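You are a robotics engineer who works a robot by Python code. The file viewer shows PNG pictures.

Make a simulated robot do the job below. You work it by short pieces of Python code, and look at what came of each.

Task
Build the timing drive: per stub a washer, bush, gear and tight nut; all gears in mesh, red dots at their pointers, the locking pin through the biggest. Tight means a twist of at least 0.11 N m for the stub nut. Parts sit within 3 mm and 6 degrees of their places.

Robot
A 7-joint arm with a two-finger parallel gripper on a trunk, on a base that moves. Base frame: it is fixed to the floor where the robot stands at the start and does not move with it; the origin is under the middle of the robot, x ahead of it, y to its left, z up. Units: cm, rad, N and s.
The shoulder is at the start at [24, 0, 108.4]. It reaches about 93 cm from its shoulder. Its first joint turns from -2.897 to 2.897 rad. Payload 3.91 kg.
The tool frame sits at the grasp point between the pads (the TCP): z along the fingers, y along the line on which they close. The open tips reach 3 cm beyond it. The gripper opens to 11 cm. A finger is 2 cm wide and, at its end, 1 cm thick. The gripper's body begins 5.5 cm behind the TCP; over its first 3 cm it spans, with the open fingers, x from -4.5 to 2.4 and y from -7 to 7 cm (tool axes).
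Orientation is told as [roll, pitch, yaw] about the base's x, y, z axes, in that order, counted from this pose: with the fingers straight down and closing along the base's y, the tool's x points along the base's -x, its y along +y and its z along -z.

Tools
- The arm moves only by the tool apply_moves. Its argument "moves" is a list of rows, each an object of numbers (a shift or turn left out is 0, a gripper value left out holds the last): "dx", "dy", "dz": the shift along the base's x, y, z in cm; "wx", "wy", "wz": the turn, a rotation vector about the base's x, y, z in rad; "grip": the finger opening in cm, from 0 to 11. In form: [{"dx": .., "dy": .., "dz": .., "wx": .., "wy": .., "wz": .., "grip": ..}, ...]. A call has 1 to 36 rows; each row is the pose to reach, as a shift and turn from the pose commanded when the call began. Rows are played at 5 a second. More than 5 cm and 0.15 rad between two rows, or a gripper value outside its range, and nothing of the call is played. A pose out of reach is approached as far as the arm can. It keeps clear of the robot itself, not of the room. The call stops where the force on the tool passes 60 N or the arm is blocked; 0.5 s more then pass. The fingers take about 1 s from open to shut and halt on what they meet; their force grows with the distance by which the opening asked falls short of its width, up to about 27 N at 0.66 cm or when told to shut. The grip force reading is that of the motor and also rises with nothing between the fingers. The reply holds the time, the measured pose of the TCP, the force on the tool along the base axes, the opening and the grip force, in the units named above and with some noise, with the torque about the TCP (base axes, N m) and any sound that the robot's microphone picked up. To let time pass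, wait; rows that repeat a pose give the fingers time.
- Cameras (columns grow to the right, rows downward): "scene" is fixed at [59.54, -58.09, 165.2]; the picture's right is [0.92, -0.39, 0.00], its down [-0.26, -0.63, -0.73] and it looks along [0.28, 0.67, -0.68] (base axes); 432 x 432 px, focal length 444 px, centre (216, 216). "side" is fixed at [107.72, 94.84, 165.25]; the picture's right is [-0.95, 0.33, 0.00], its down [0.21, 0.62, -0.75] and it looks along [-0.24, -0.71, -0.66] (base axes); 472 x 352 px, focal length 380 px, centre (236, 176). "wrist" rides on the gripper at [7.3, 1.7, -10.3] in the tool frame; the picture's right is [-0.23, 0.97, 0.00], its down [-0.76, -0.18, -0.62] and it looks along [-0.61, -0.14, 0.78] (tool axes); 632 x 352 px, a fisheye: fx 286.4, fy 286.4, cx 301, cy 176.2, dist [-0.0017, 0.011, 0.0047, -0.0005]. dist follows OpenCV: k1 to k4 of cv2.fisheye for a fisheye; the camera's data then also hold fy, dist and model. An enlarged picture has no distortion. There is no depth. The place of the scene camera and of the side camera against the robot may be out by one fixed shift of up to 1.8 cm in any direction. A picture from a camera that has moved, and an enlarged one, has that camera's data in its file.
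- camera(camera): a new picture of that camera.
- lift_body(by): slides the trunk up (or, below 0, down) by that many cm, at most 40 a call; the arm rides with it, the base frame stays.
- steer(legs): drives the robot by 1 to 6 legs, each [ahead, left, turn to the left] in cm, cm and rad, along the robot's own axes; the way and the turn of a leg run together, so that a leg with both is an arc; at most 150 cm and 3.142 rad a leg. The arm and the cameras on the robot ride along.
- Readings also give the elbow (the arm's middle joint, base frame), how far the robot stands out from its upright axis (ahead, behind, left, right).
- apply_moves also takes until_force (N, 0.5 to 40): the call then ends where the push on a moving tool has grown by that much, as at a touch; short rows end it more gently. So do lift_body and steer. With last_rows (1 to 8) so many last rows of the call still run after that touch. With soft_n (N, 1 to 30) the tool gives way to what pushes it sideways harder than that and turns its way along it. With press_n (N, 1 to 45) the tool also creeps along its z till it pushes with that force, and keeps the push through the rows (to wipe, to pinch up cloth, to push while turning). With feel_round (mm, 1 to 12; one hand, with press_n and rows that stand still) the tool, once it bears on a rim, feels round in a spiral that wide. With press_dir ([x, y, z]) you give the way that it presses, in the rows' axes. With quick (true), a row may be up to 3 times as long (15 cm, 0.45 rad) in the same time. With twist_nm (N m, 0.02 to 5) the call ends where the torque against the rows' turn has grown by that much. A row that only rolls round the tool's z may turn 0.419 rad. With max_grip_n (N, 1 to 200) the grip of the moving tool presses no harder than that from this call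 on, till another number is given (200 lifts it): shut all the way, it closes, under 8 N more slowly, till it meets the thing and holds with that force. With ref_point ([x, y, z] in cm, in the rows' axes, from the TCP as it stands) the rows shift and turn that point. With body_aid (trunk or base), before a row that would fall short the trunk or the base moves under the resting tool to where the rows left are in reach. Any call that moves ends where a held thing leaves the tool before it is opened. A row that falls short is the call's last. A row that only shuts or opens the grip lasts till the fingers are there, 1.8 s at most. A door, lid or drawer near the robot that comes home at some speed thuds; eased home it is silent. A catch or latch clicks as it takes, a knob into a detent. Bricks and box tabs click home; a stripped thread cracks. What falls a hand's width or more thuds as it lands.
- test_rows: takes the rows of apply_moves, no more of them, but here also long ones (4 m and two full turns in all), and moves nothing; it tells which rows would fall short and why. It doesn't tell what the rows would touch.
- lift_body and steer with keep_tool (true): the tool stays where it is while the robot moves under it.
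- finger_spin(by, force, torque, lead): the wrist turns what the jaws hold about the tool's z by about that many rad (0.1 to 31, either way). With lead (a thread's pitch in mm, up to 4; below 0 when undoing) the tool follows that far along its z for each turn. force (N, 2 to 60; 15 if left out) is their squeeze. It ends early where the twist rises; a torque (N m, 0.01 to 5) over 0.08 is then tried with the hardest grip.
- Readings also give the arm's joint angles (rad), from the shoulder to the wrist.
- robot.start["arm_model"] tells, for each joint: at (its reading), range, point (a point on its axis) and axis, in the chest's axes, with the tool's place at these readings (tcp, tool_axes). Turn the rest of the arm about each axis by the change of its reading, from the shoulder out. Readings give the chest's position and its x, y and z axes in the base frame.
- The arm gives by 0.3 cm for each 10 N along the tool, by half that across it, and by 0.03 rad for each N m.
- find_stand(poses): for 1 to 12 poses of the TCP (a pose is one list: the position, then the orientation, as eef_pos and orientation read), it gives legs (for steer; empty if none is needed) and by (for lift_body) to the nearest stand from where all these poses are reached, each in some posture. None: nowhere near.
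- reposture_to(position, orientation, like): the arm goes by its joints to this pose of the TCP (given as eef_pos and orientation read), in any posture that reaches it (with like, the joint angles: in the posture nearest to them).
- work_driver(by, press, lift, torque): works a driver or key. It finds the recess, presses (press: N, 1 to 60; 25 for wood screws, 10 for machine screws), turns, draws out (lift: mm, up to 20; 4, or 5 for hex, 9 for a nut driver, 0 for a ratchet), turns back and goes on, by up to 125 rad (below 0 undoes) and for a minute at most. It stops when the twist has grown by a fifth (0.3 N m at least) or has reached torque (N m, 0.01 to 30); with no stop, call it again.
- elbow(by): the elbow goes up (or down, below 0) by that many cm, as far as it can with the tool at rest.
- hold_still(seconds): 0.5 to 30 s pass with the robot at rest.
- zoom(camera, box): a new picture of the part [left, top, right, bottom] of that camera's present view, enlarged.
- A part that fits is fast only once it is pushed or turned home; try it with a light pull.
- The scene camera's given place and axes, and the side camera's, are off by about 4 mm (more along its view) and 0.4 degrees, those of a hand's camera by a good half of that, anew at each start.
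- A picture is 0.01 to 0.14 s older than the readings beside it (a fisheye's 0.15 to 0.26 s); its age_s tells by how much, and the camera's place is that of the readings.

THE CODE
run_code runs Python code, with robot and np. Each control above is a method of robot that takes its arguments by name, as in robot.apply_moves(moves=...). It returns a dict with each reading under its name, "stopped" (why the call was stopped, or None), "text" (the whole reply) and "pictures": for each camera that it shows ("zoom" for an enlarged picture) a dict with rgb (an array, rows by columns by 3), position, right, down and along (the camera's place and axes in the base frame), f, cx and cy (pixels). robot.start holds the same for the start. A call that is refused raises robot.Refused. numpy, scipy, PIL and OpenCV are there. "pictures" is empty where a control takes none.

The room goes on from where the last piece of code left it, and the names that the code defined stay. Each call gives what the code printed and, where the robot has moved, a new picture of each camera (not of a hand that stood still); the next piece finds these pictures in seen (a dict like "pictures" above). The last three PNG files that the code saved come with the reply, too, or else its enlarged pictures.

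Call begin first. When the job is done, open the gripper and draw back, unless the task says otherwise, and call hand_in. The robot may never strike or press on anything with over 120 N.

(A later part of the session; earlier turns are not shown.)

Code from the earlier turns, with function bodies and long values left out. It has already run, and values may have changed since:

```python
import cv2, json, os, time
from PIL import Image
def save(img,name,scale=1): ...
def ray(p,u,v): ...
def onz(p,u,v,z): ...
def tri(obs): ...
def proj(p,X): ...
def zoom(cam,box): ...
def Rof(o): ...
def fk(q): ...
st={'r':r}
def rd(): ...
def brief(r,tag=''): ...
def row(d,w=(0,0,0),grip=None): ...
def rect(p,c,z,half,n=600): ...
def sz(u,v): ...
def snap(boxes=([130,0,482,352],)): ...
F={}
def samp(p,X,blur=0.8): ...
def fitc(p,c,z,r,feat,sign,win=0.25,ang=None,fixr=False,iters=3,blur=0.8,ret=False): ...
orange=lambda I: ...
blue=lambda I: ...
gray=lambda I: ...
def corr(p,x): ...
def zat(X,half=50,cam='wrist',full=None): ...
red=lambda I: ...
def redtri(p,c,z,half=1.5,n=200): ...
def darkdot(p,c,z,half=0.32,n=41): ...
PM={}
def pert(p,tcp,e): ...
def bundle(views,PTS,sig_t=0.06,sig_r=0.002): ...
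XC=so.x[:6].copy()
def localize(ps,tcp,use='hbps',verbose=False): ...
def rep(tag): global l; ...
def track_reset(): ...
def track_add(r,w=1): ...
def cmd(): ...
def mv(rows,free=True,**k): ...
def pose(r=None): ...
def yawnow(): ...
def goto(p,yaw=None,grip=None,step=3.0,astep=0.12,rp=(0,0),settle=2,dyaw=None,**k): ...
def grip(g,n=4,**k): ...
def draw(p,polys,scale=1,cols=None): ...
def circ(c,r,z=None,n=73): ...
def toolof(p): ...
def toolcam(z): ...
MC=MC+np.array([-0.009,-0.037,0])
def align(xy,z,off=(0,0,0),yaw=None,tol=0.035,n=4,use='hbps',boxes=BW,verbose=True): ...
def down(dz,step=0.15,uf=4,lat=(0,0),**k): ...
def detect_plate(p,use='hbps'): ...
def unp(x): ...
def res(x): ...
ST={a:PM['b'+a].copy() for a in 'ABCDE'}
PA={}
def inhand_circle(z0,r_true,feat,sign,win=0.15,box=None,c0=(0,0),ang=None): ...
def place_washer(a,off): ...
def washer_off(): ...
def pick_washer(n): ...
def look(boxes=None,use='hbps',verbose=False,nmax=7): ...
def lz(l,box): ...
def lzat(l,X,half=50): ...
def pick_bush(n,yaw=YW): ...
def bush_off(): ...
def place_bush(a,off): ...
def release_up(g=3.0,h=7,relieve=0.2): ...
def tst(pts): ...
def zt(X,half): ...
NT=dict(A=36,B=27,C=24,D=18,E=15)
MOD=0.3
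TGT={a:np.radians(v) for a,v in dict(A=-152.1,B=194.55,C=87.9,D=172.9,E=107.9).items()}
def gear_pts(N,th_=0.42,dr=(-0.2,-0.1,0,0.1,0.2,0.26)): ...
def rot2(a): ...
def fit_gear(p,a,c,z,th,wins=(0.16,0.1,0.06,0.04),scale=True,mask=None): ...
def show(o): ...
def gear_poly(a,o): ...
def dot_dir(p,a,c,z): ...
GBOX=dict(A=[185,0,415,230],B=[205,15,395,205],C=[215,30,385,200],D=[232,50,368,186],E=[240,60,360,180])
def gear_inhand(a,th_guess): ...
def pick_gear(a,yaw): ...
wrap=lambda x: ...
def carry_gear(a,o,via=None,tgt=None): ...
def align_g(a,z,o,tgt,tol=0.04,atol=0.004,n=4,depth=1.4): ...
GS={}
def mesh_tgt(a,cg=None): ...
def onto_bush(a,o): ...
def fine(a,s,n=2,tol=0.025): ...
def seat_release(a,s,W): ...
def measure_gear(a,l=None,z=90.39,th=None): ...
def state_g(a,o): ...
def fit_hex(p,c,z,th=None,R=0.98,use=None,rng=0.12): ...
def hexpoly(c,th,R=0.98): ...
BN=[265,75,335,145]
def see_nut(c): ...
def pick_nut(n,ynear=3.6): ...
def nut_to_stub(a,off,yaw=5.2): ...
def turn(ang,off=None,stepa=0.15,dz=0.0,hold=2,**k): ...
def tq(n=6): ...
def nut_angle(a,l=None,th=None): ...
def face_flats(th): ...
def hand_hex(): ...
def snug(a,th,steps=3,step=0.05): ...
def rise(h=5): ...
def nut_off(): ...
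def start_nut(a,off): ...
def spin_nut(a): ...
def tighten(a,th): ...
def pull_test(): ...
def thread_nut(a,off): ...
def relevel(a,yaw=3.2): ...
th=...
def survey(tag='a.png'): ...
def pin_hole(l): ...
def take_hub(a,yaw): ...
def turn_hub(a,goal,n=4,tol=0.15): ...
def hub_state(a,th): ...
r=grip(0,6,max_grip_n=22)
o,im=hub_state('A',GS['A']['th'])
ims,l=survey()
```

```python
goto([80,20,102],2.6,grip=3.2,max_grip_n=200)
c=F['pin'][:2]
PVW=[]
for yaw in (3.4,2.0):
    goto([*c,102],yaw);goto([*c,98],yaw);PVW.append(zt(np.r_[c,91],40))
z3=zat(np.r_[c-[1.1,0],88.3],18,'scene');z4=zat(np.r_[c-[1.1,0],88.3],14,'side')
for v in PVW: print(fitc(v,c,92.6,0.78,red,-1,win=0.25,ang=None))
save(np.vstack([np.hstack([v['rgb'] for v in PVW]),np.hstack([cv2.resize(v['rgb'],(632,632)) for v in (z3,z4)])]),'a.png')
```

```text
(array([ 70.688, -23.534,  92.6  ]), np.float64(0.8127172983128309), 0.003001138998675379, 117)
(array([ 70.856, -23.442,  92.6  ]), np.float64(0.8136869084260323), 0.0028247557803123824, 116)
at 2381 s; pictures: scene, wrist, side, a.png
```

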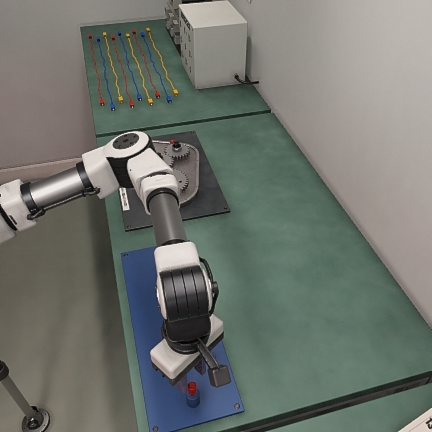

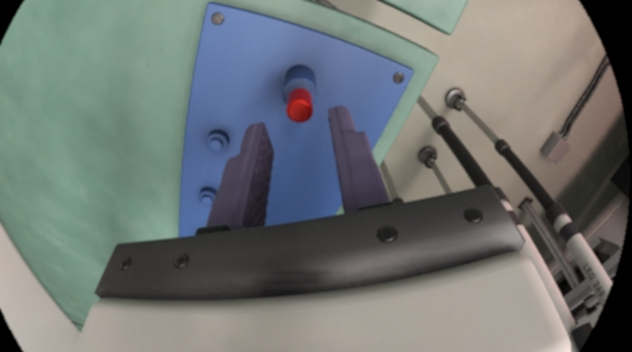

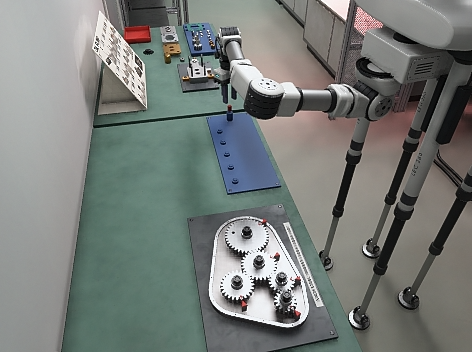

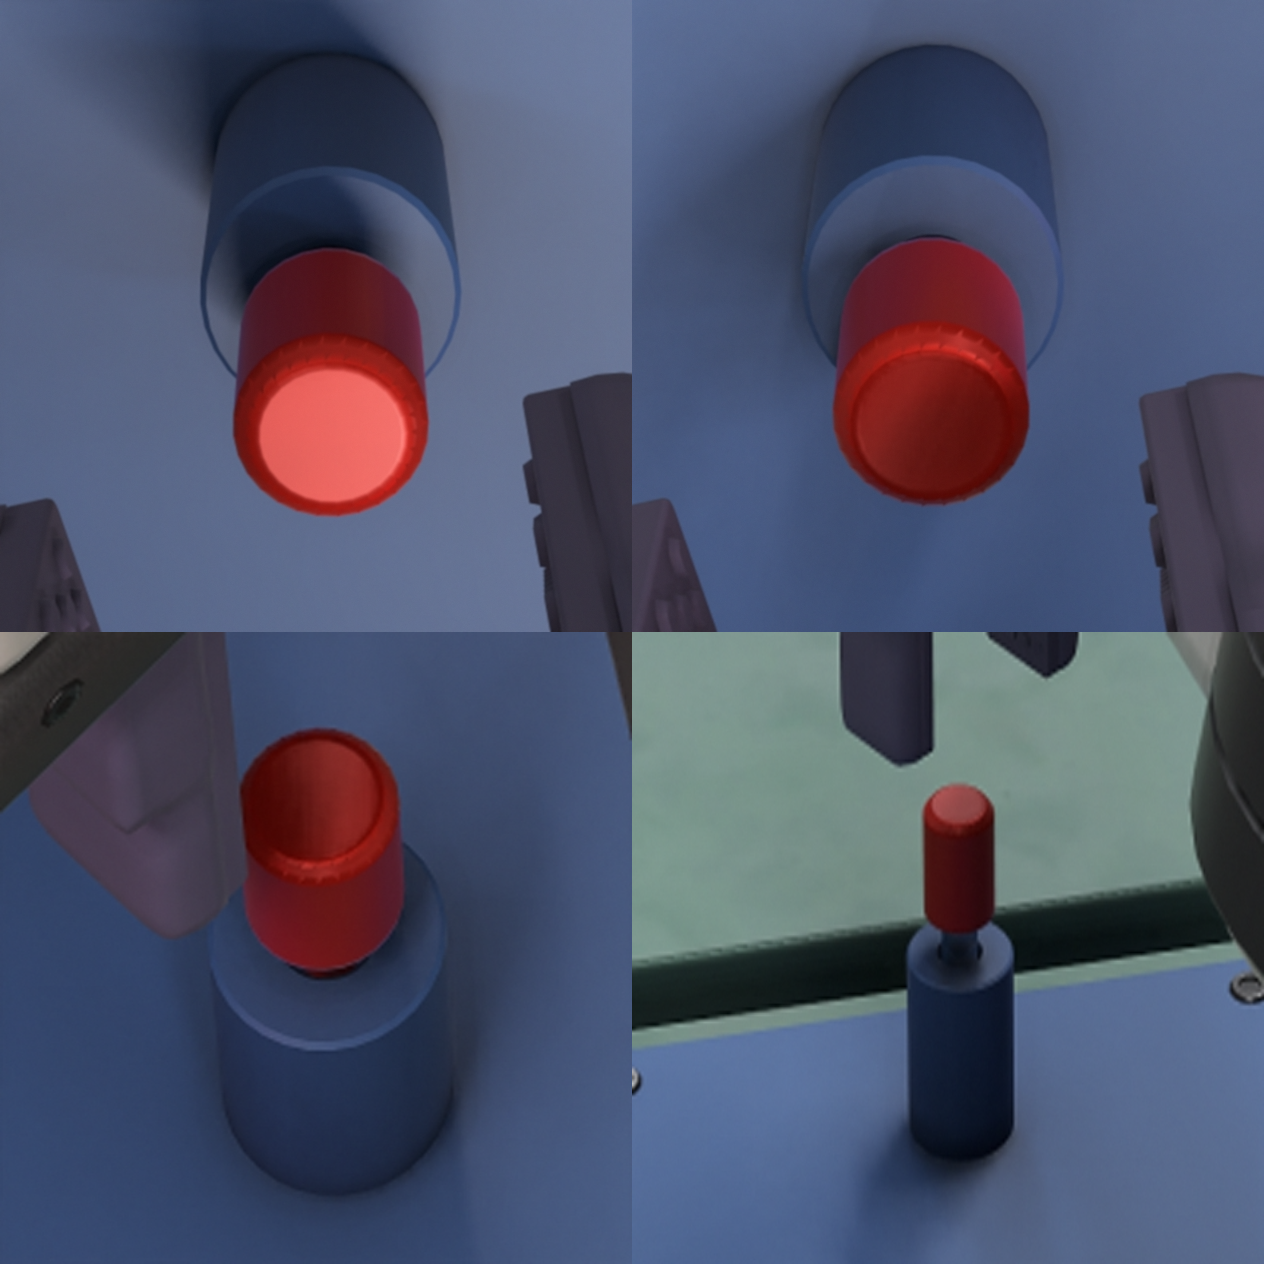

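```python
c=np.array([70.82,-23.52]);YP=2.58
goto([*c,98],YP);goto([*c,96.8],YP);rd()
z=corr(zoom('wrist',BN),XC);t,Rm=toolof(z);dc=t-cmd()[0]
o=fitc(z,c,92.8,0.8,red,-1,win=0.3);X=z['position']+(o[0]-z['position'])*0.8/o[1];print(o,X,dc)
s_=0.5*(X+o[0])[:2]-0.7*dc[:2];assert np.linalg.norm(s_-c)<0.25
c=0.5*(c+s_)
r=goto([*c,94.35],YP,step=0.6,until_force=5);brief(r);assert not r['stopped']
r=grip(0,7);brief(r,'grip');assert 1.3<r['finger_gap']<1.65
r=goto([*c,98.5],step=0.3,until_force=10);brief(r);assert not r['stopped']
r=goto([*c,102],step=1);rd()
z=corr(zoom('wrist',[255,65,345,155]),XC);tc=toolcam(z)
o=fitc(tc,(0,0),1.6,0.8,red,-1,win=0.3);print('head',o,MC+(o[0]-MC)*0.8/o[1])
im=draw(tc,[circ((0,-0.015),0.8,1.6),circ((0,-0.015),0.4,7.0),circ((0,-0.015),0.4,7.7)])
z3=zat(np.r_[c-[1.1,0],96],25,'scene');z4=zat(np.r_[c-[1.1,0],96],16,'side')
save(np.hstack([im]+[cv2.resize(v['rgb'],(632,632)) for v in (z3,z4)]),'a.png')
```

```text
(array([ 70.725, -23.448,  92.8  ]), np.float64(0.8106159493315631), 0.0039872432555937976, 117) [ 70.794 -23.518  92.988] [-0.051  0.101 -0.005]
 pos [70.82, -23.4, 94.38] ori [0.0, 0.005, 2.58] F [0.3, -0.1, 0.8] [-0.1, 0.24, -0.62] T [-0.03, -0.01, 0.05] gap 3.22 gf 0.1 stop None
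grip pos [70.82, -23.4, 94.38] ori [0.0, 0.005, 2.58] F [-0.5, -0.4, 0.0] [-0.07, -0.1, 0.13] T [0.03, 0.01, 0.02] gap 1.45 gf 26.5 stop None
 pos [70.89, -23.52, 98.48] ori [-0.002, 0.005, 2.58] F [0.4, 0.4, 0.4] [0.05, 0.03, -0.34] T [-0.03, 0.01, -0.02] gap 1.45 gf 27.1 stop None
head (array([ 0.086, -0.048,  1.6  ]), np.float64(0.735795457609472), 0.01799632781859073, 52) [-0.548 -0.205  2.641]
at 2393 s; pictures: scene, wrist, side, a.png
```

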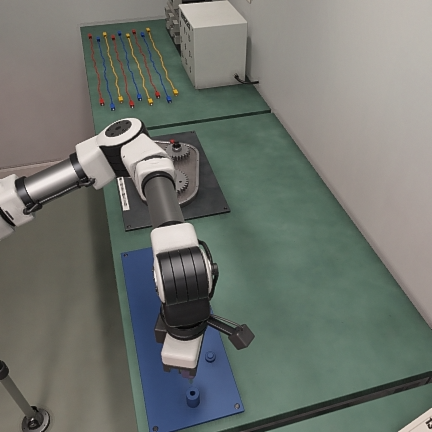

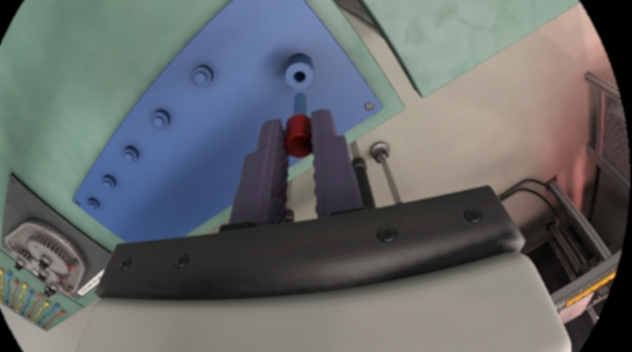

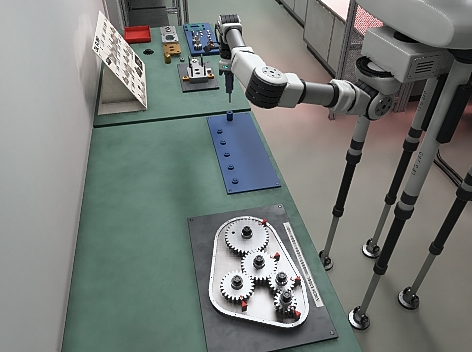

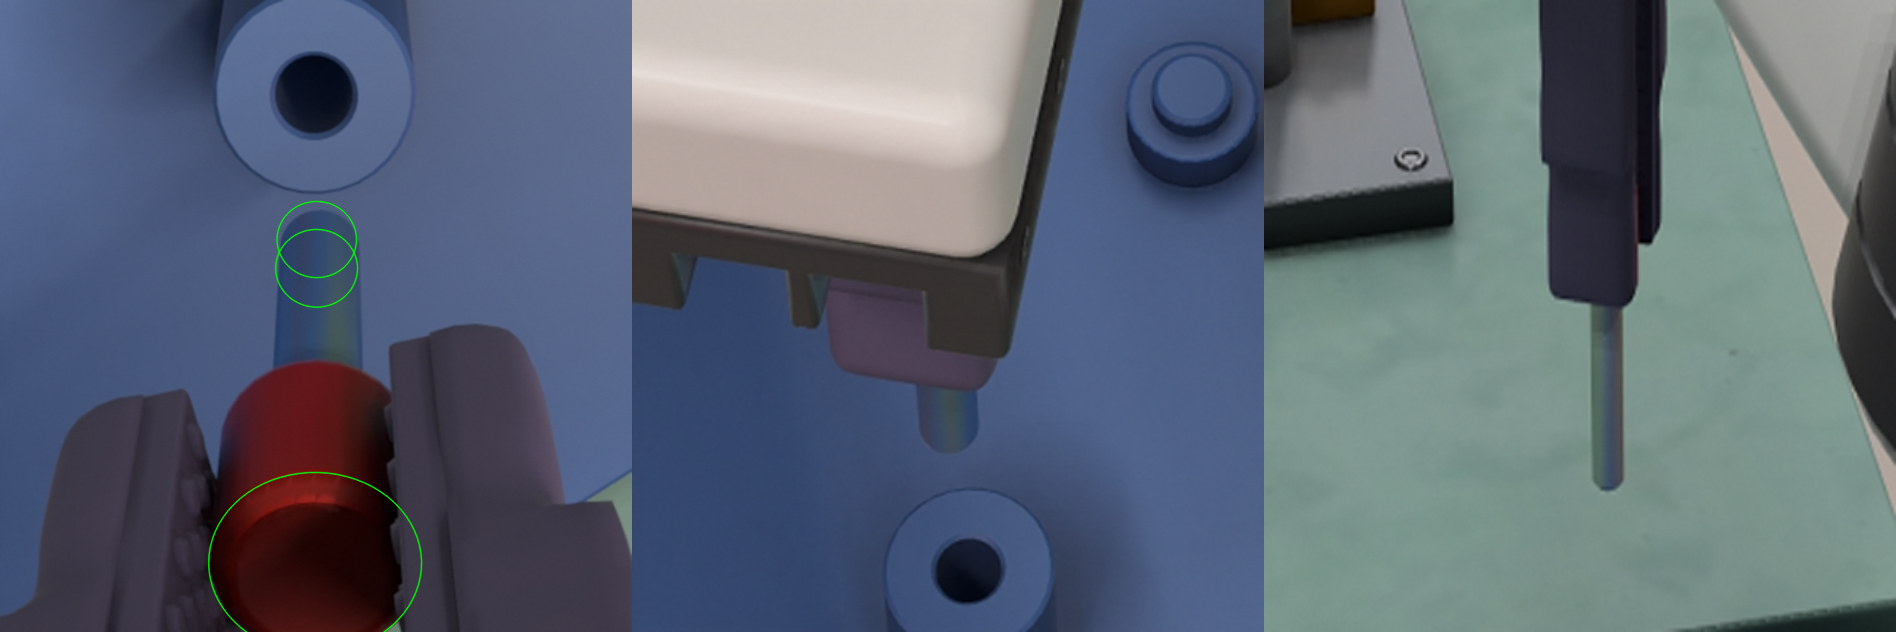

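```python
offP=np.array([-0.03,-0.003,7.7]);HP=np.array([88.57,33.228])
goto([80,10,103],YP,step=2.5);goto([*HP,102.5],YP,step=2.5);goto([*HP,99.2],YP,step=1.0)
l=align(HP,99.2,offP,n=2,tol=0.07)
r=down(l['tcp'][2]-98.45,0.15,uf=3);assert not r['stopped']
l=align(HP,98.45,offP,n=5,tol=0.035)
z=lz(l,[270,60,330,120])
r=down(1.2,0.06,uf=5);brief(r,'into gear')
l=look(nmax=5);print(l['tcp'],l['tcp']+l['R']@offP,st['r']['mean force'])
z2=lz(l,[255,65,345,155]);z3=zat(np.r_[HP-[1.1,0],90],20,'scene')
save(np.hstack([z['rgb'],z2['rgb'],cv2.resize(z3['rgb'],(632,632))]),'a.png')
```

```text
err [-0.065  0.139  0.016] 10 [0.009 0.005 0.009] tilt [ 3.284 -1.712]
  err [-0.024 -0.031  0.015] 10 [0.007 0.006 0.009] tilt [ 4.188 -1.425]
  err [-0.047 -0.017 -0.02 ] 10 [0.007 0.005 0.008] tilt [ 4.206 -1.518]
  err [ 0.046 -0.055  0.   ] 10 [0.007 0.006 0.01 ] tilt [ 4.433 -1.125]
  err [ 0.046 -0.058 -0.003] 10 [0.007 0.006 0.01 ] tilt [ 4.409 -1.166]
  err [-0.052 -0.019 -0.002] 10 [0.009 0.005 0.008] tilt [ 3.456 -1.447]
  err [-0.054 -0.018 -0.002] 10 [0.008 0.005 0.008] tilt [ 3.392 -1.45 ]
into gear pos [88.44, 33.27, 97.2] ori [0.0, 0.005, 2.58] F [-0.1, 0.6, 0.3] [-0.39, -0.32, -0.29] T [0.03, -0.01, -0.02] gap 1.45 gf 26.6 stop None
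[88.587 33.19  97.213] [88.587 33.203 89.513] [0.01, 0.14, -0.26]
at 2413 s; pictures: scene, wrist, side, a.png
```

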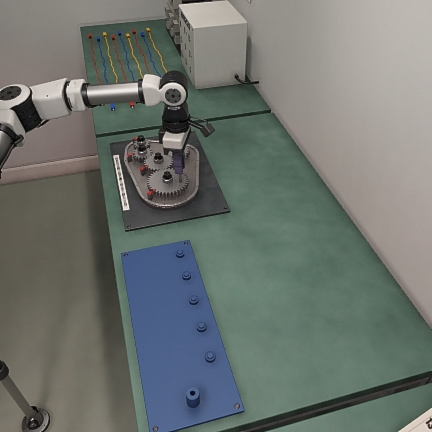

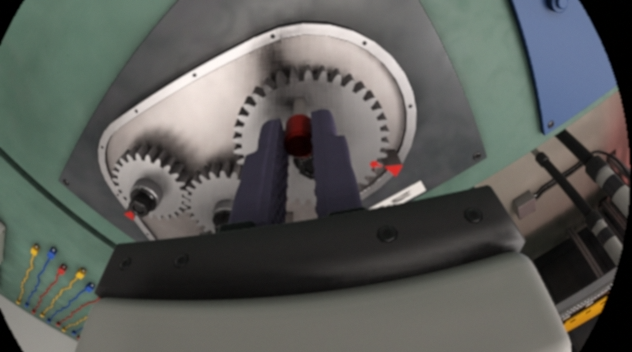

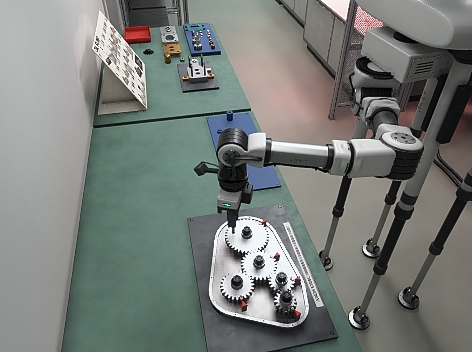

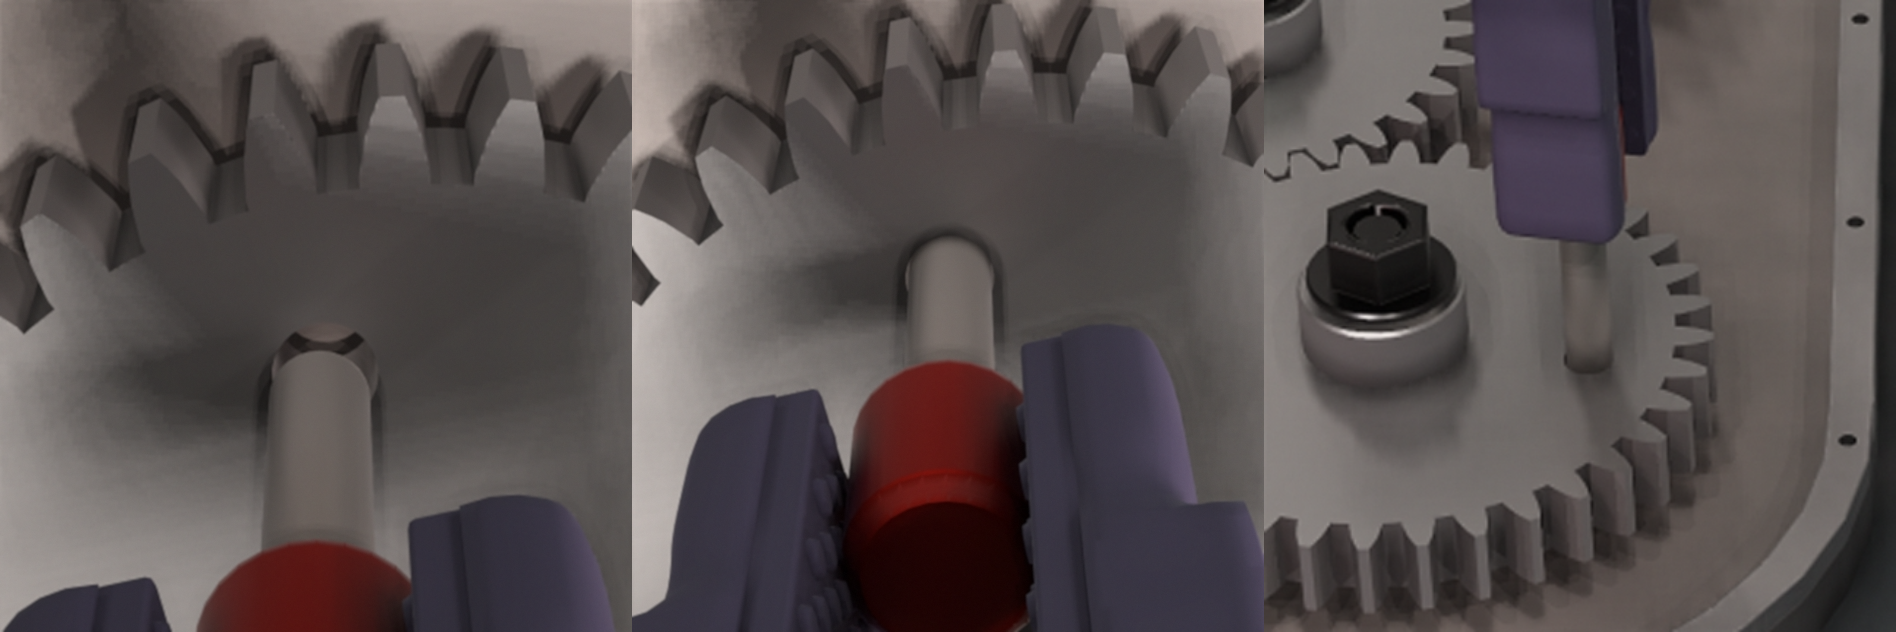

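```python
r=down(1.5,0.07,uf=8);brief(r,'into socket')
l=look(nmax=5);print(l['tcp'],'tip',l['tcp']+l['R']@offP,st['r']['mean force'])
if not r['stopped']:
    r=down(l['tcp'][2]-93.8,0.07,uf=8);brief(r,'home')
    l=look(nmax=5);print(l['tcp'],'tip',l['tcp']+l['R']@offP,st['r']['mean force'])
z2=lz(l,[255,65,345,155]);z3=zat(np.r_[HP-[1.1,0],89.5],20,'scene');z4=zat(np.r_[HP-[1.1,0],89.5],16,'side')
save(np.hstack([z2['rgb'],cv2.resize(z3['rgb'],(632,632)),cv2.resize(z4['rgb'],(632,632))]),'a.png')
```

```text
into socket pos [88.54, 33.29, 95.81] ori [0.0, 0.005, 2.58] F [-0.3, -0.8, -0.6] [-0.02, -0.18, -0.56] T [0.0, -0.03, -0.01] gap 1.45 gf 26.8 stop None
[88.573 33.194 95.773] tip [88.581 33.198 88.073] [-0.19, 0.02, -0.2]
home pos [88.5, 33.26, 94.39] ori [-0.002, -0.002, 2.579] F [0.0, 0.4, 0.5]  T [0.0, 0.0, -0.01] gap 1.45 gf 27.0 stop stopped in row 28: the force on the tool changed by as much as was asked; the commanded pose now lies on the row's line, as far along as the tool got
[88.58  33.168 94.388] tip [88.562 33.203 86.688] [0.76, 0.23, -0.28]
at 2425 s; pictures: scene, wrist, side, a.png
```

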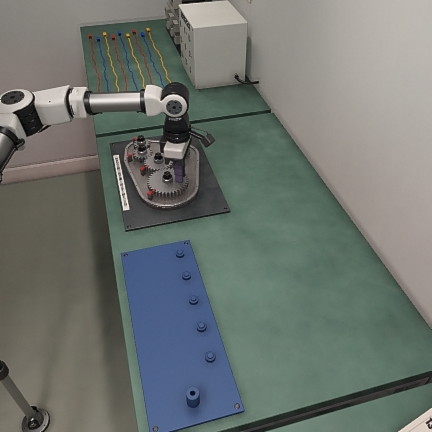

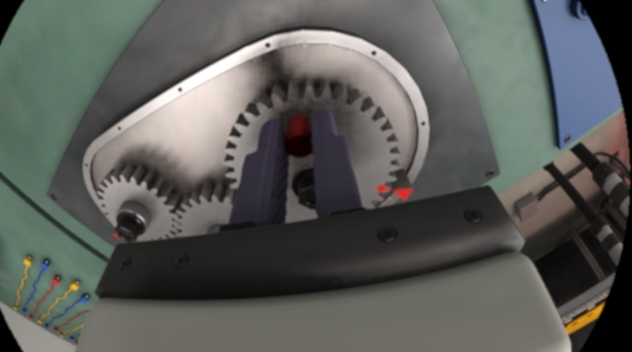

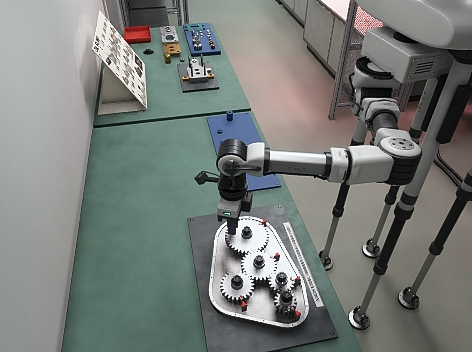

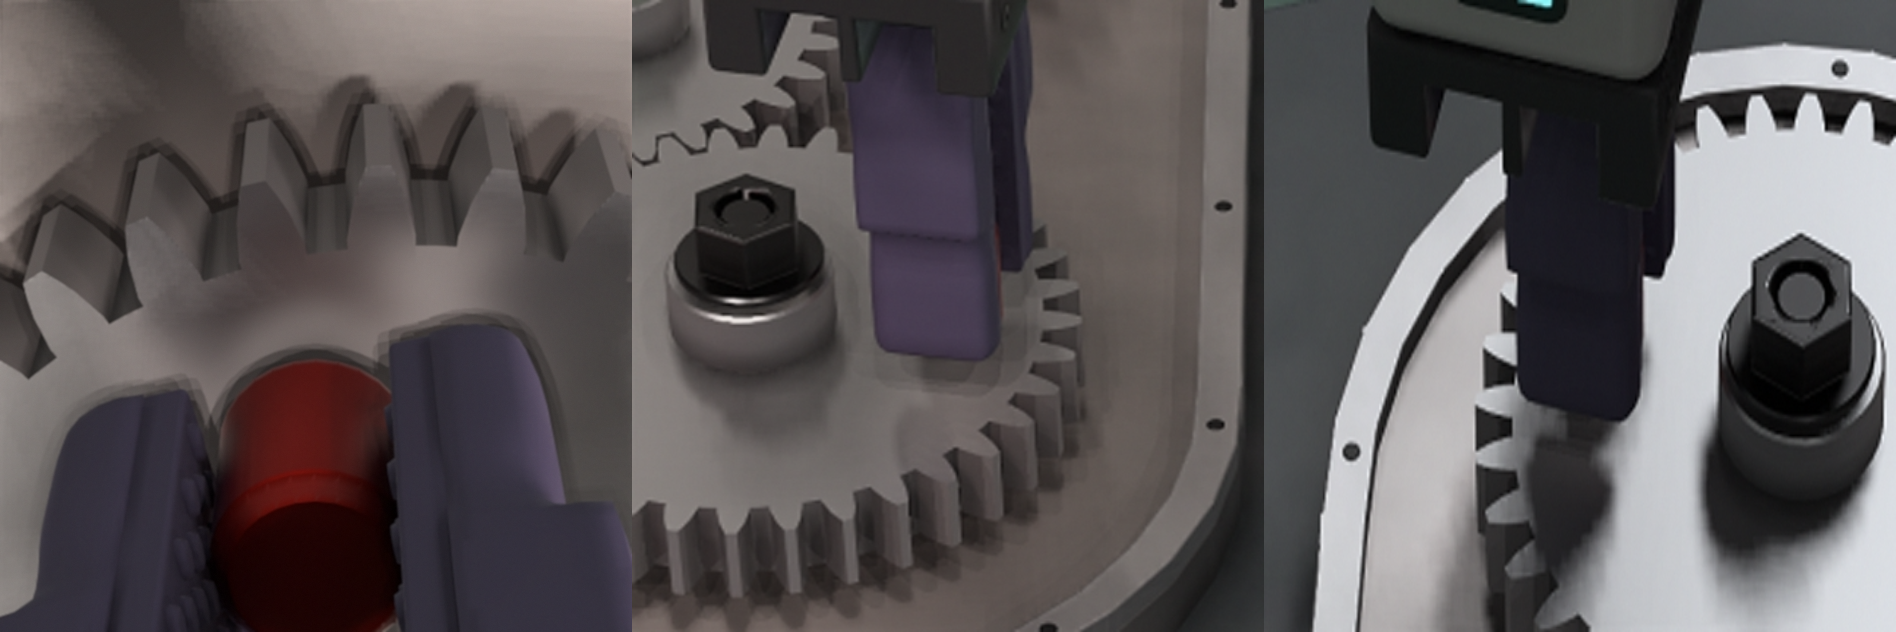

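```python
r=mv([row((0,0,0))]*8,free=False,press_n=7);brief(r,'press')
l=look(nmax=5);print(l['tcp'],'tip',l['tcp']+l['R']@offP,st['r']['mean force'])
mv([row((0,0,0.15))]*2,free=False)
grip(3.0,6);rise(7)
goto([86,38,103],2.58,grip=11)
l=look()
z2=lzat(l,np.r_[HP,91.3],35);z3=zat(np.r_[HP-[1.1,0],89.5],20,'scene');z4=zat(np.r_[HP-[1.1,0],89.5],16,'side')
save(np.hstack([z2['rgb'],cv2.resize(z3['rgb'],(632,632)),cv2.resize(z4['rgb'],(632,632))]),'a.png')
```

```text
press pos [88.49, 33.25, 94.39] ori [-0.004, -0.001, 2.579] F [-0.2, 0.2, 5.7] [0.09, 0.01, 6.35] T [0.01, -0.01, 0.0] gap 1.45 gf 26.9 stop None
[88.573 33.164 94.382] tip [88.566 33.202 86.682] [0.1, -0.15, 6.21]
at 2435 s; pictures: scene, wrist, side, a.png
```

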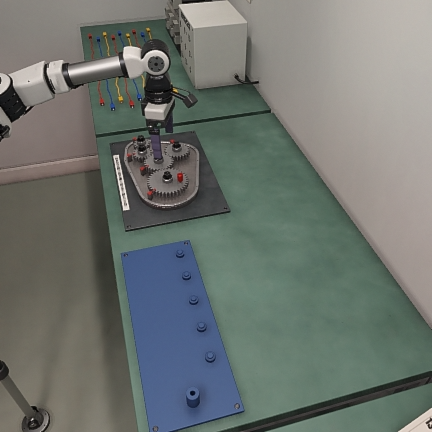

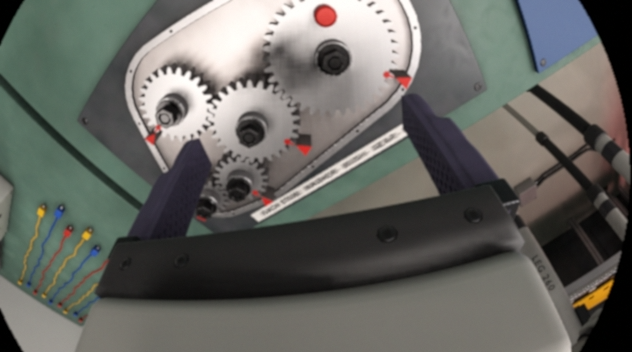

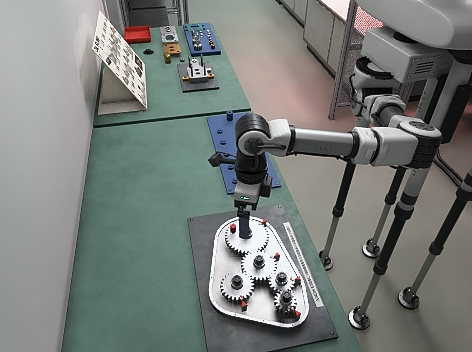

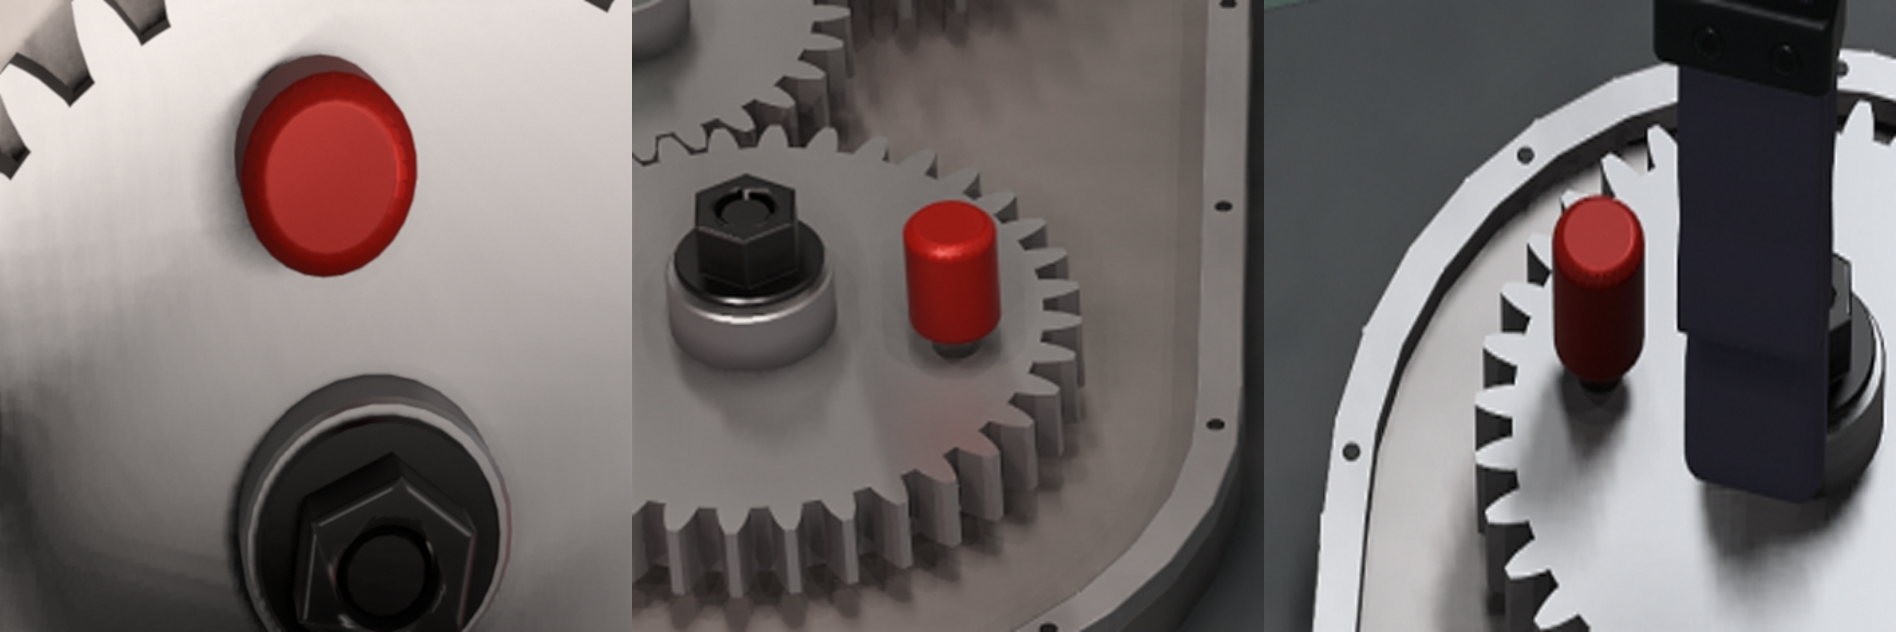

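```python
ims,l=survey()
for a in 'ABCDE':
    g=GS[a];rp=MOD*NT[a]/2;d=g['c'][:2]+(rp-0.4)*np.array([np.cos(g['th']),np.sin(g['th'])])-ST[a][:2]
    print(a,'dot seen from the stub vs pointer %.2f deg'%np.degrees(wrap(np.arctan2(d[1],d[0])-PA[a])))
save(np.hstack([ims[a] for a in 'CDE']),'a.png',0.8)
```

```text
D c [82.695 50.645 90.39 ] C [82.686 50.642 90.368] th 172.23 s 0.9990 fat 0.005 med 0.0026 n 244/252 | off centre [0.012 0.034] angle err -0.67 deg
E c [83.813 55.497 90.39 ] C [83.802 55.5   90.36 ] th 105.53 s 0.9987 fat 0.005 med 0.0030 n 186/210 | off centre [0.082 0.017] angle err -2.37 deg
B c [85.885 44.623 90.39 ] C [85.894 44.62  90.416] th 194.37 s 1.0012 fat 0.005 med 0.0040 n 340/378 | off centre [0.031 0.   ] angle err -0.18 deg
C c [92.676 48.179 90.39 ] C [92.677 48.174 90.408] th 86.70 s 1.0008 fat 0.005 med 0.0038 n 332/336 | off centre [ 0.022 -0.047] angle err -1.20 deg
A c [85.51  35.132 90.39 ] C [85.52  35.124 90.432] th -151.93 s 1.0018 fat 0.003 med 0.0041 n 457/504 | off centre [ 0.009 -0.004] angle err 0.17 deg
A dot seen from the stub vs pointer 0.29 deg
B dot seen from the stub vs pointer 0.03 deg
C dot seen from the stub vs pointer -1.48 deg
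D dot seen from the stub vs pointer -1.28 deg
E dot seen from the stub vs pointer -4.70 deg
at 2442 s; pictures: scene, wrist, side, a.png
```

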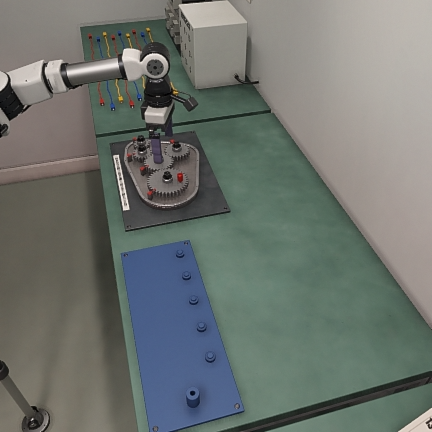

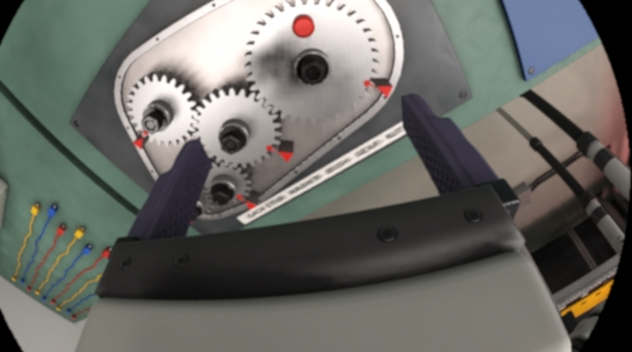

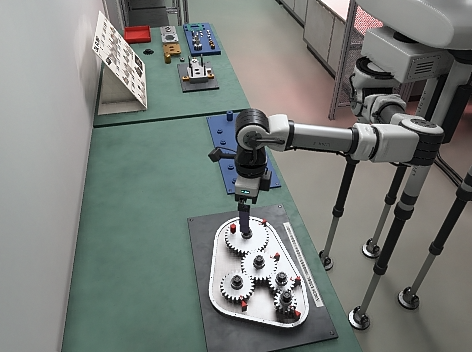

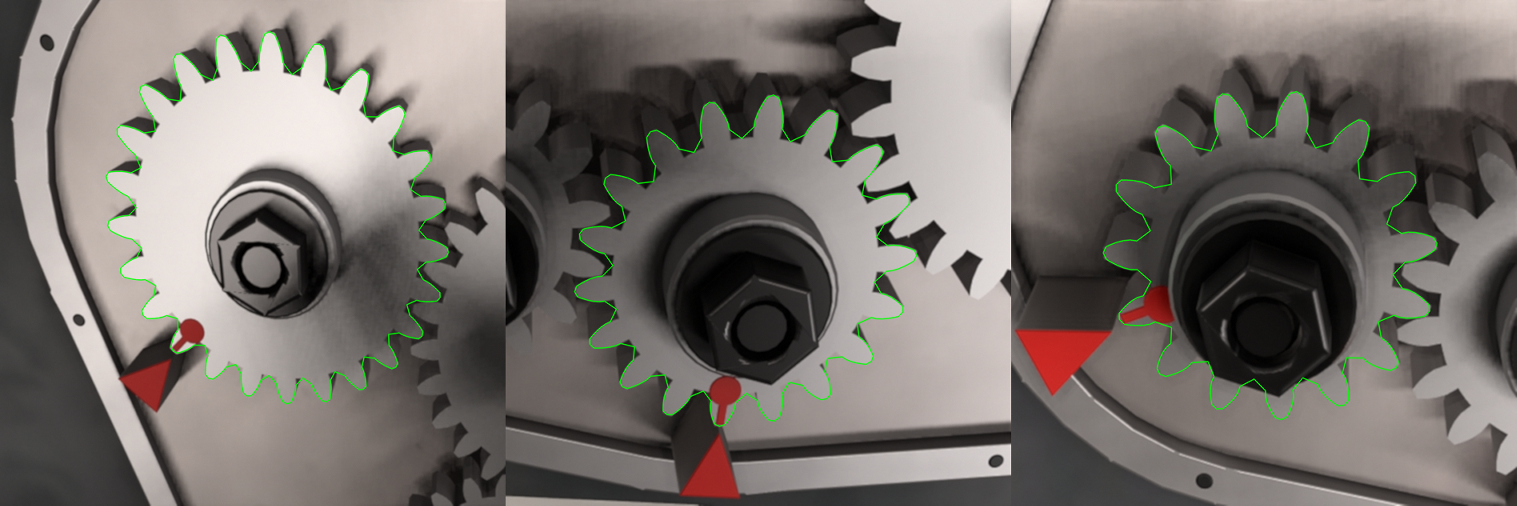

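```python
goto([84,50,102],4.36)
o,im=take_hub('E',4.36)
r=turn(np.radians(2.4),stepa=0.006,hold=3,twist_nm=0.1);brief(r)
o,im=hub_state('E',TGT['E']-0.01)
grip(4.0,6,max_grip_n=200);rise(6)
goto([84.5,54,103],3.3,grip=11);l=look()
ims={}
for a in 'DE': ims[a],_=measure_gear(a,l)
for a in 'DE':
    g=GS[a];rp=MOD*NT[a]/2;d=g['c'][:2]+(rp-0.4)*np.array([np.cos(g['th']),np.sin(g['th'])])-ST[a][:2]
    print(a,'dot seen from the stub vs pointer %.2f deg'%np.degrees(wrap(np.arctan2(d[1],d[0])-PA[a])))
save(np.hstack([im,ims['D'],ims['E']]),'a.png',0.8)
```

```text
err [-0.009  0.055  0.015] 9 [0.006 0.006 0.009] tilt [-0.262 -3.204]
hub pos [83.77, 55.57, 93.7] ori [0.002, -0.004, -1.918] F [-0.3, 0.4, -0.3] [0.19, 0.01, -0.15] T [-0.02, 0.0, 0.01] gap 2.82 gf 8.1 stop None
  E angle err -1.51 off [0.022 0.063] n 50 F [0.11, 0.04, -0.08] Tz -0.04 gap 2.82
 pos [83.76, 55.57, 93.7] ori [0.0, -0.005, -1.88] F [-0.2, 0.2, 0.2] [-0.28, -0.16, -0.02] T [-0.01, 0.01, -0.02] gap 2.82 gf 8.0 stop None
  E angle err 0.68 off [0.021 0.056] n 46 F [-0.08, 0.21, 0.15] Tz -0.03 gap 2.82
D c [82.688 50.649 90.39 ] C [82.678 50.645 90.365] th 172.53 s 0.9989 fat 0.005 med 0.0024 n 246/252 | off centre [0.006 0.037] angle err -0.37 deg
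E c [83.751 55.478 90.39 ] C [83.743 55.48  90.369] th 108.62 s 0.9991 fat 0.006 med 0.0027 n 192/210 | off centre [ 0.02  -0.002] angle err 0.72 deg
D dot seen from the stub vs pointer -1.03 deg
E dot seen from the stub vs pointer 0.41 deg
at 2463 s; pictures: scene, wrist, side, a.png
```

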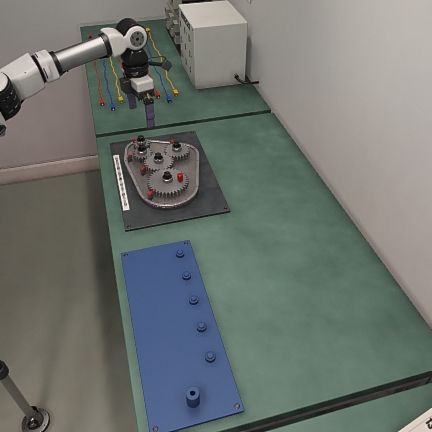

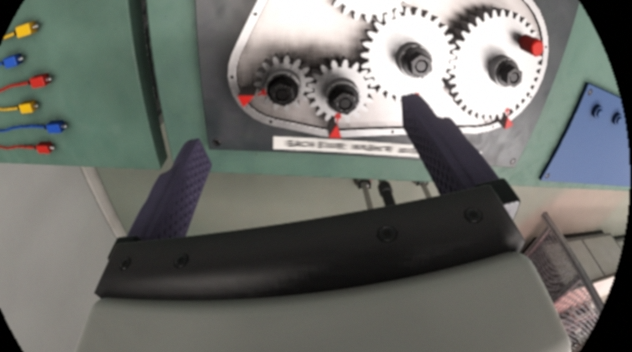

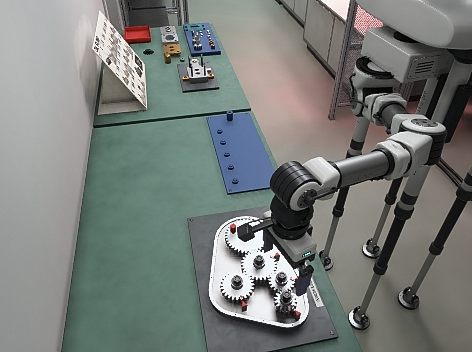

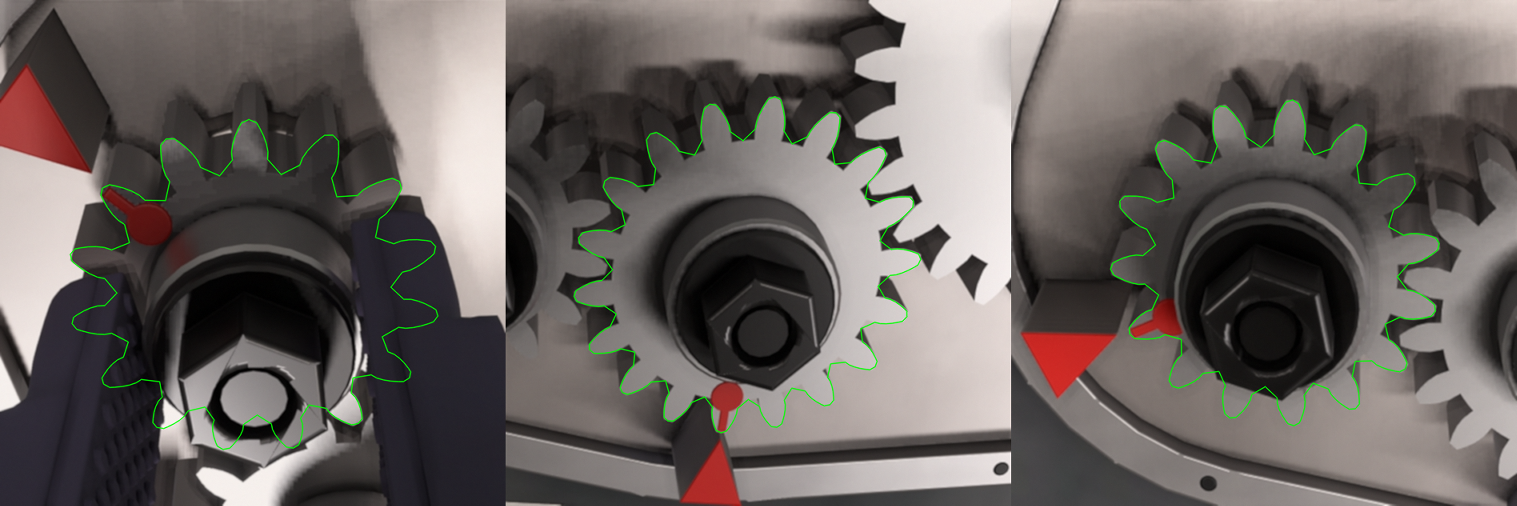

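```python
import glob
fs=sorted(glob.glob('*_zoom.png'),key=lambda s:int(s.split('_')[0]));print(len(fs),fs[-3:],[f for f in os.listdir('.') if not f.endswith('.png')][:5])
print(Image.open(fs[-1]).info)
now={}
for a,p,yw in (('E',(84.5,54,101),3.3),('D',None,None),('B',(88,46,101),2.6),('C',None,None),('A',(85.5,36.5,101),2.6)):
    if p: goto(p,yw);l=look()
    h,t,im,l=nut_angle(a,l);now[a]=(t,im);print(a,'hex centre off',h[:2]-ST[a][:2],'angle %.1f'%(np.degrees(t)%60))
print('E after tightening %.1f'%(np.degrees(th)%60),' B after tightening 8.9')
save(np.hstack([now[a][1] for a in 'ABCDE']),'a.png',0.6)
```

```text
0 [] ['now.json', '.link', '.new', '.mark', '.shown']
Traceback (most recent call last):
  File "code94", line 4, in <module>
    print(Image.open(fs[-1]).info)
                     ~~^^^^
IndexError: list index out of range
at 2463 s; pictures: none, as the robot has not moved
```

```python
now={}
for a,p,yw in (('E',(84.5,54,101),3.3),('D',None,None),('B',(88,46,101),2.6),('C',None,None),('A',(85.5,36.5,101),2.6)):
    if p: goto(p,yw);l=look()
    h,t,im,l=nut_angle(a,l);now[a]=(t,im);print(a,'hex centre off',h[:2]-ST[a][:2],'angle %.1f'%(np.degrees(t)%60))
print('E after tightening %.1f'%(np.degrees(th)%60),' B after tightening 8.9')
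save(np.hstack([now[a][1] for a in 'ABCDE']),'a.png',0.6)
tA=now['A'][0];yw=tA+np.round((2.58-tA)/(np.pi/3))*np.pi/3;print('yaw for A',yw,'closing direction vs pin direction',(np.degrees(yw)+90+31.9)%180)
```

```text
E hex centre off [-0.024  0.015] angle 6.4
D hex centre off [-0.026  0.03 ] angle 10.4
B hex centre off [-0.028  0.01 ] angle 9.9
C hex centre off [-0.069  0.002] angle 12.3
A hex centre off [-0.069  0.065] angle 10.9
E after tightening 6.5  B after tightening 8.9
yaw for A 2.2841080707938857 closing direction vs pin direction 72.76975240825831
at 2469 s; pictures: scene, wrist, side, a.png
```

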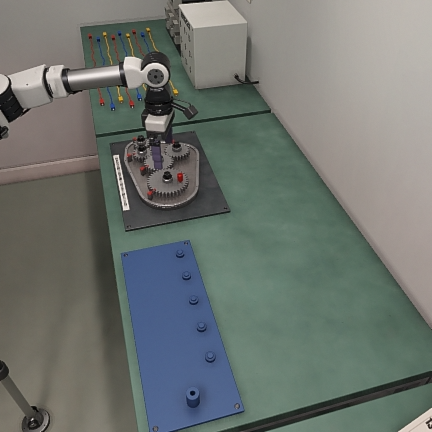

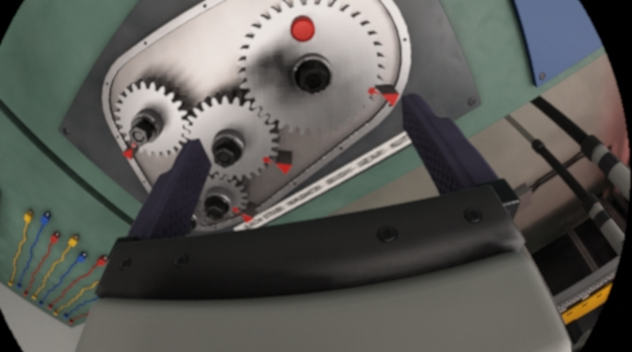

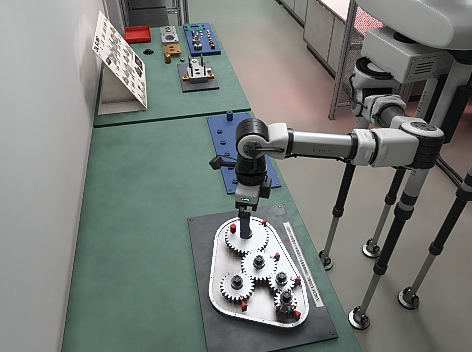

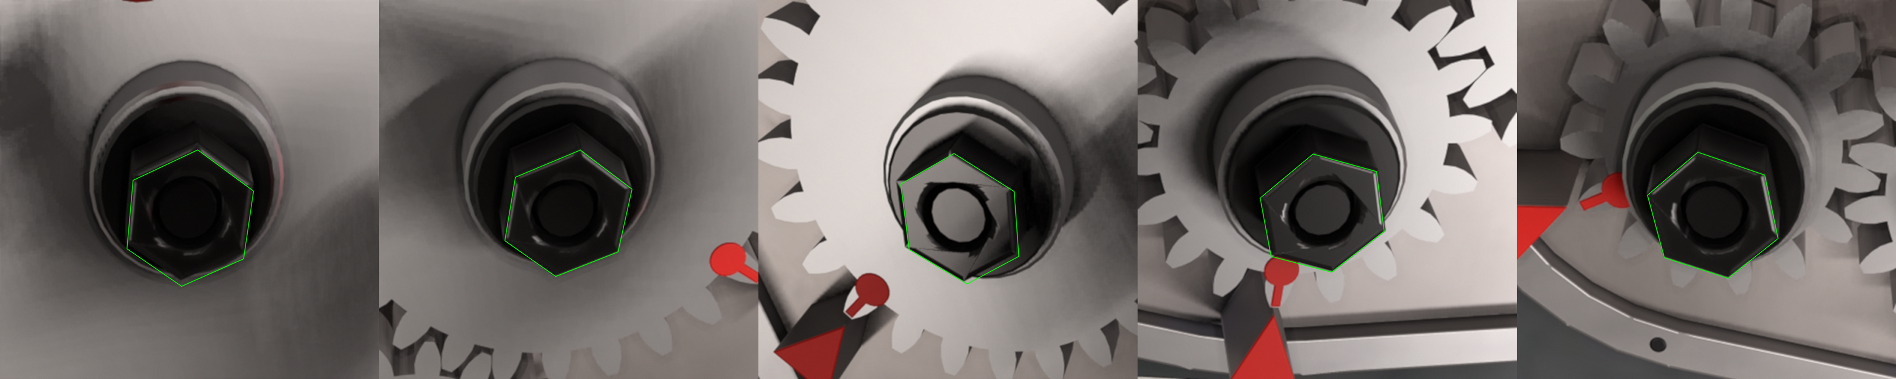

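```python
goto([85.5,36.5,110],2.6)
r=goto([68,25,114],2.0,grip=11)
try:
    print(rd())
except Exception as e:
    print('rd',e)
z1=robot.zoom(camera='side',box=[185,200,345,352])
print(z1['text'][:400])
```

```text
{'stopped': None, 'text': 'time_s: 2472.9\neef_pos: [67.97, 25.09, 114.05]\norientation: [-0.003, 0.002, 2.002]\nft_force: [0.0, -0.7, 0.7]\nmean force: [-0.25, 0.24, 0.12]\nft_torque: [-0.01, 0.0, 0.01]\nfinger_gap: 10.98\ngripper_force: 0.1\njoint angles: [-1.562, 1.887, 0.974, 2.101, 0.974, 1.874, 0.403]\nelbow: [41.0, 45.49, 121.65]\ntrunk travel left (down, up): [-60.3, 8.0]\nrobot x, y, heading: [13.56, 12.64, -0.004]\nstands out: [61.1, 34.0, 41.1, 34.0]\nchest position: [27.56, 12.15, 108.8]\nchest axes: [[1.0, -0.006, 0.0], [0.006, 1.0, 0.0], [0.0, 0.0, 1.0]]', 'time_s': 2472.9, 'eef_pos': [67.97, 25.09, 114.05], 'orientation': [-0.003, 0.002, 2.002], 'ft_force': [0.0, -0.7, 0.7], 'mean force': [-0.25, 0.24, 0.12], 'ft_torque': [-0.01, 0.0, 0.01], 'finger_gap': 10.98, 'gripper_force': 0.1, 'joint angles': [-1.562, 1.887, 0.974, 2.101, 0.974, 1.874, 0.403], 'elbow': [41.0, 45.49, 121.65], 'trunk travel left (down, up)': [-60.3, 8.0], 'robot x, y, heading': [13.56, 12.64, -0.004], 'stands out': [61.1, 34.0, 41.1, 34.0], 'chest position': [27.56, 12.15, 108.8], 'chest axes': [[1.0, -0.006, 0.0], [0.006, 1.0, 0.0], [0.0, 0.0, 1.0]], 'pictures': {}}
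2.32 times; it has an f, cx and cy of its own
at 2473 s; pictures: scene, wrist, side, 3982_zoom.png
```

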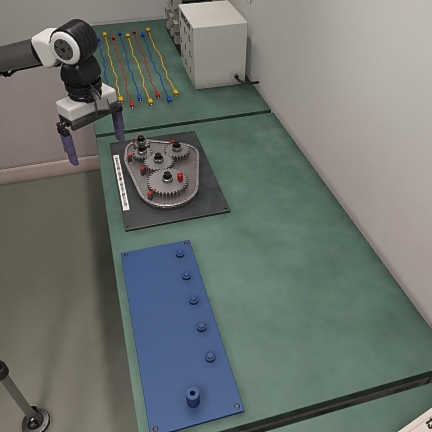

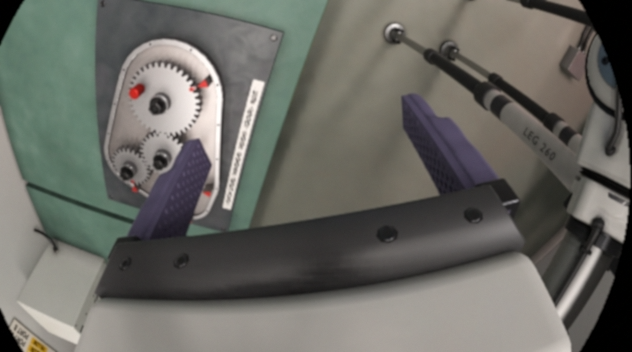

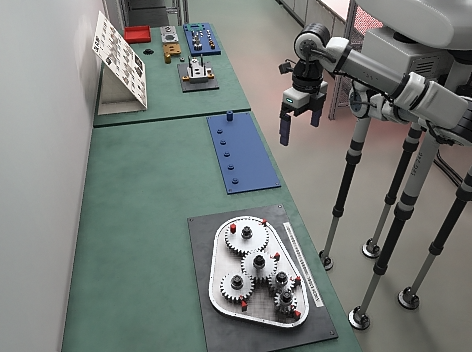

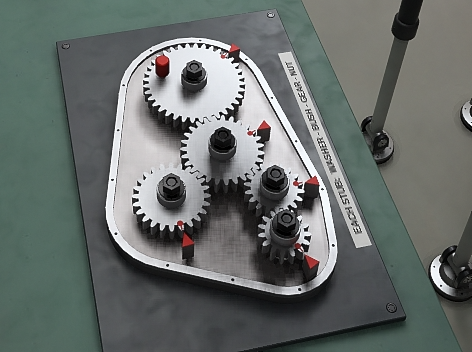

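Request:
hand_in()

```text
Handed in.
```

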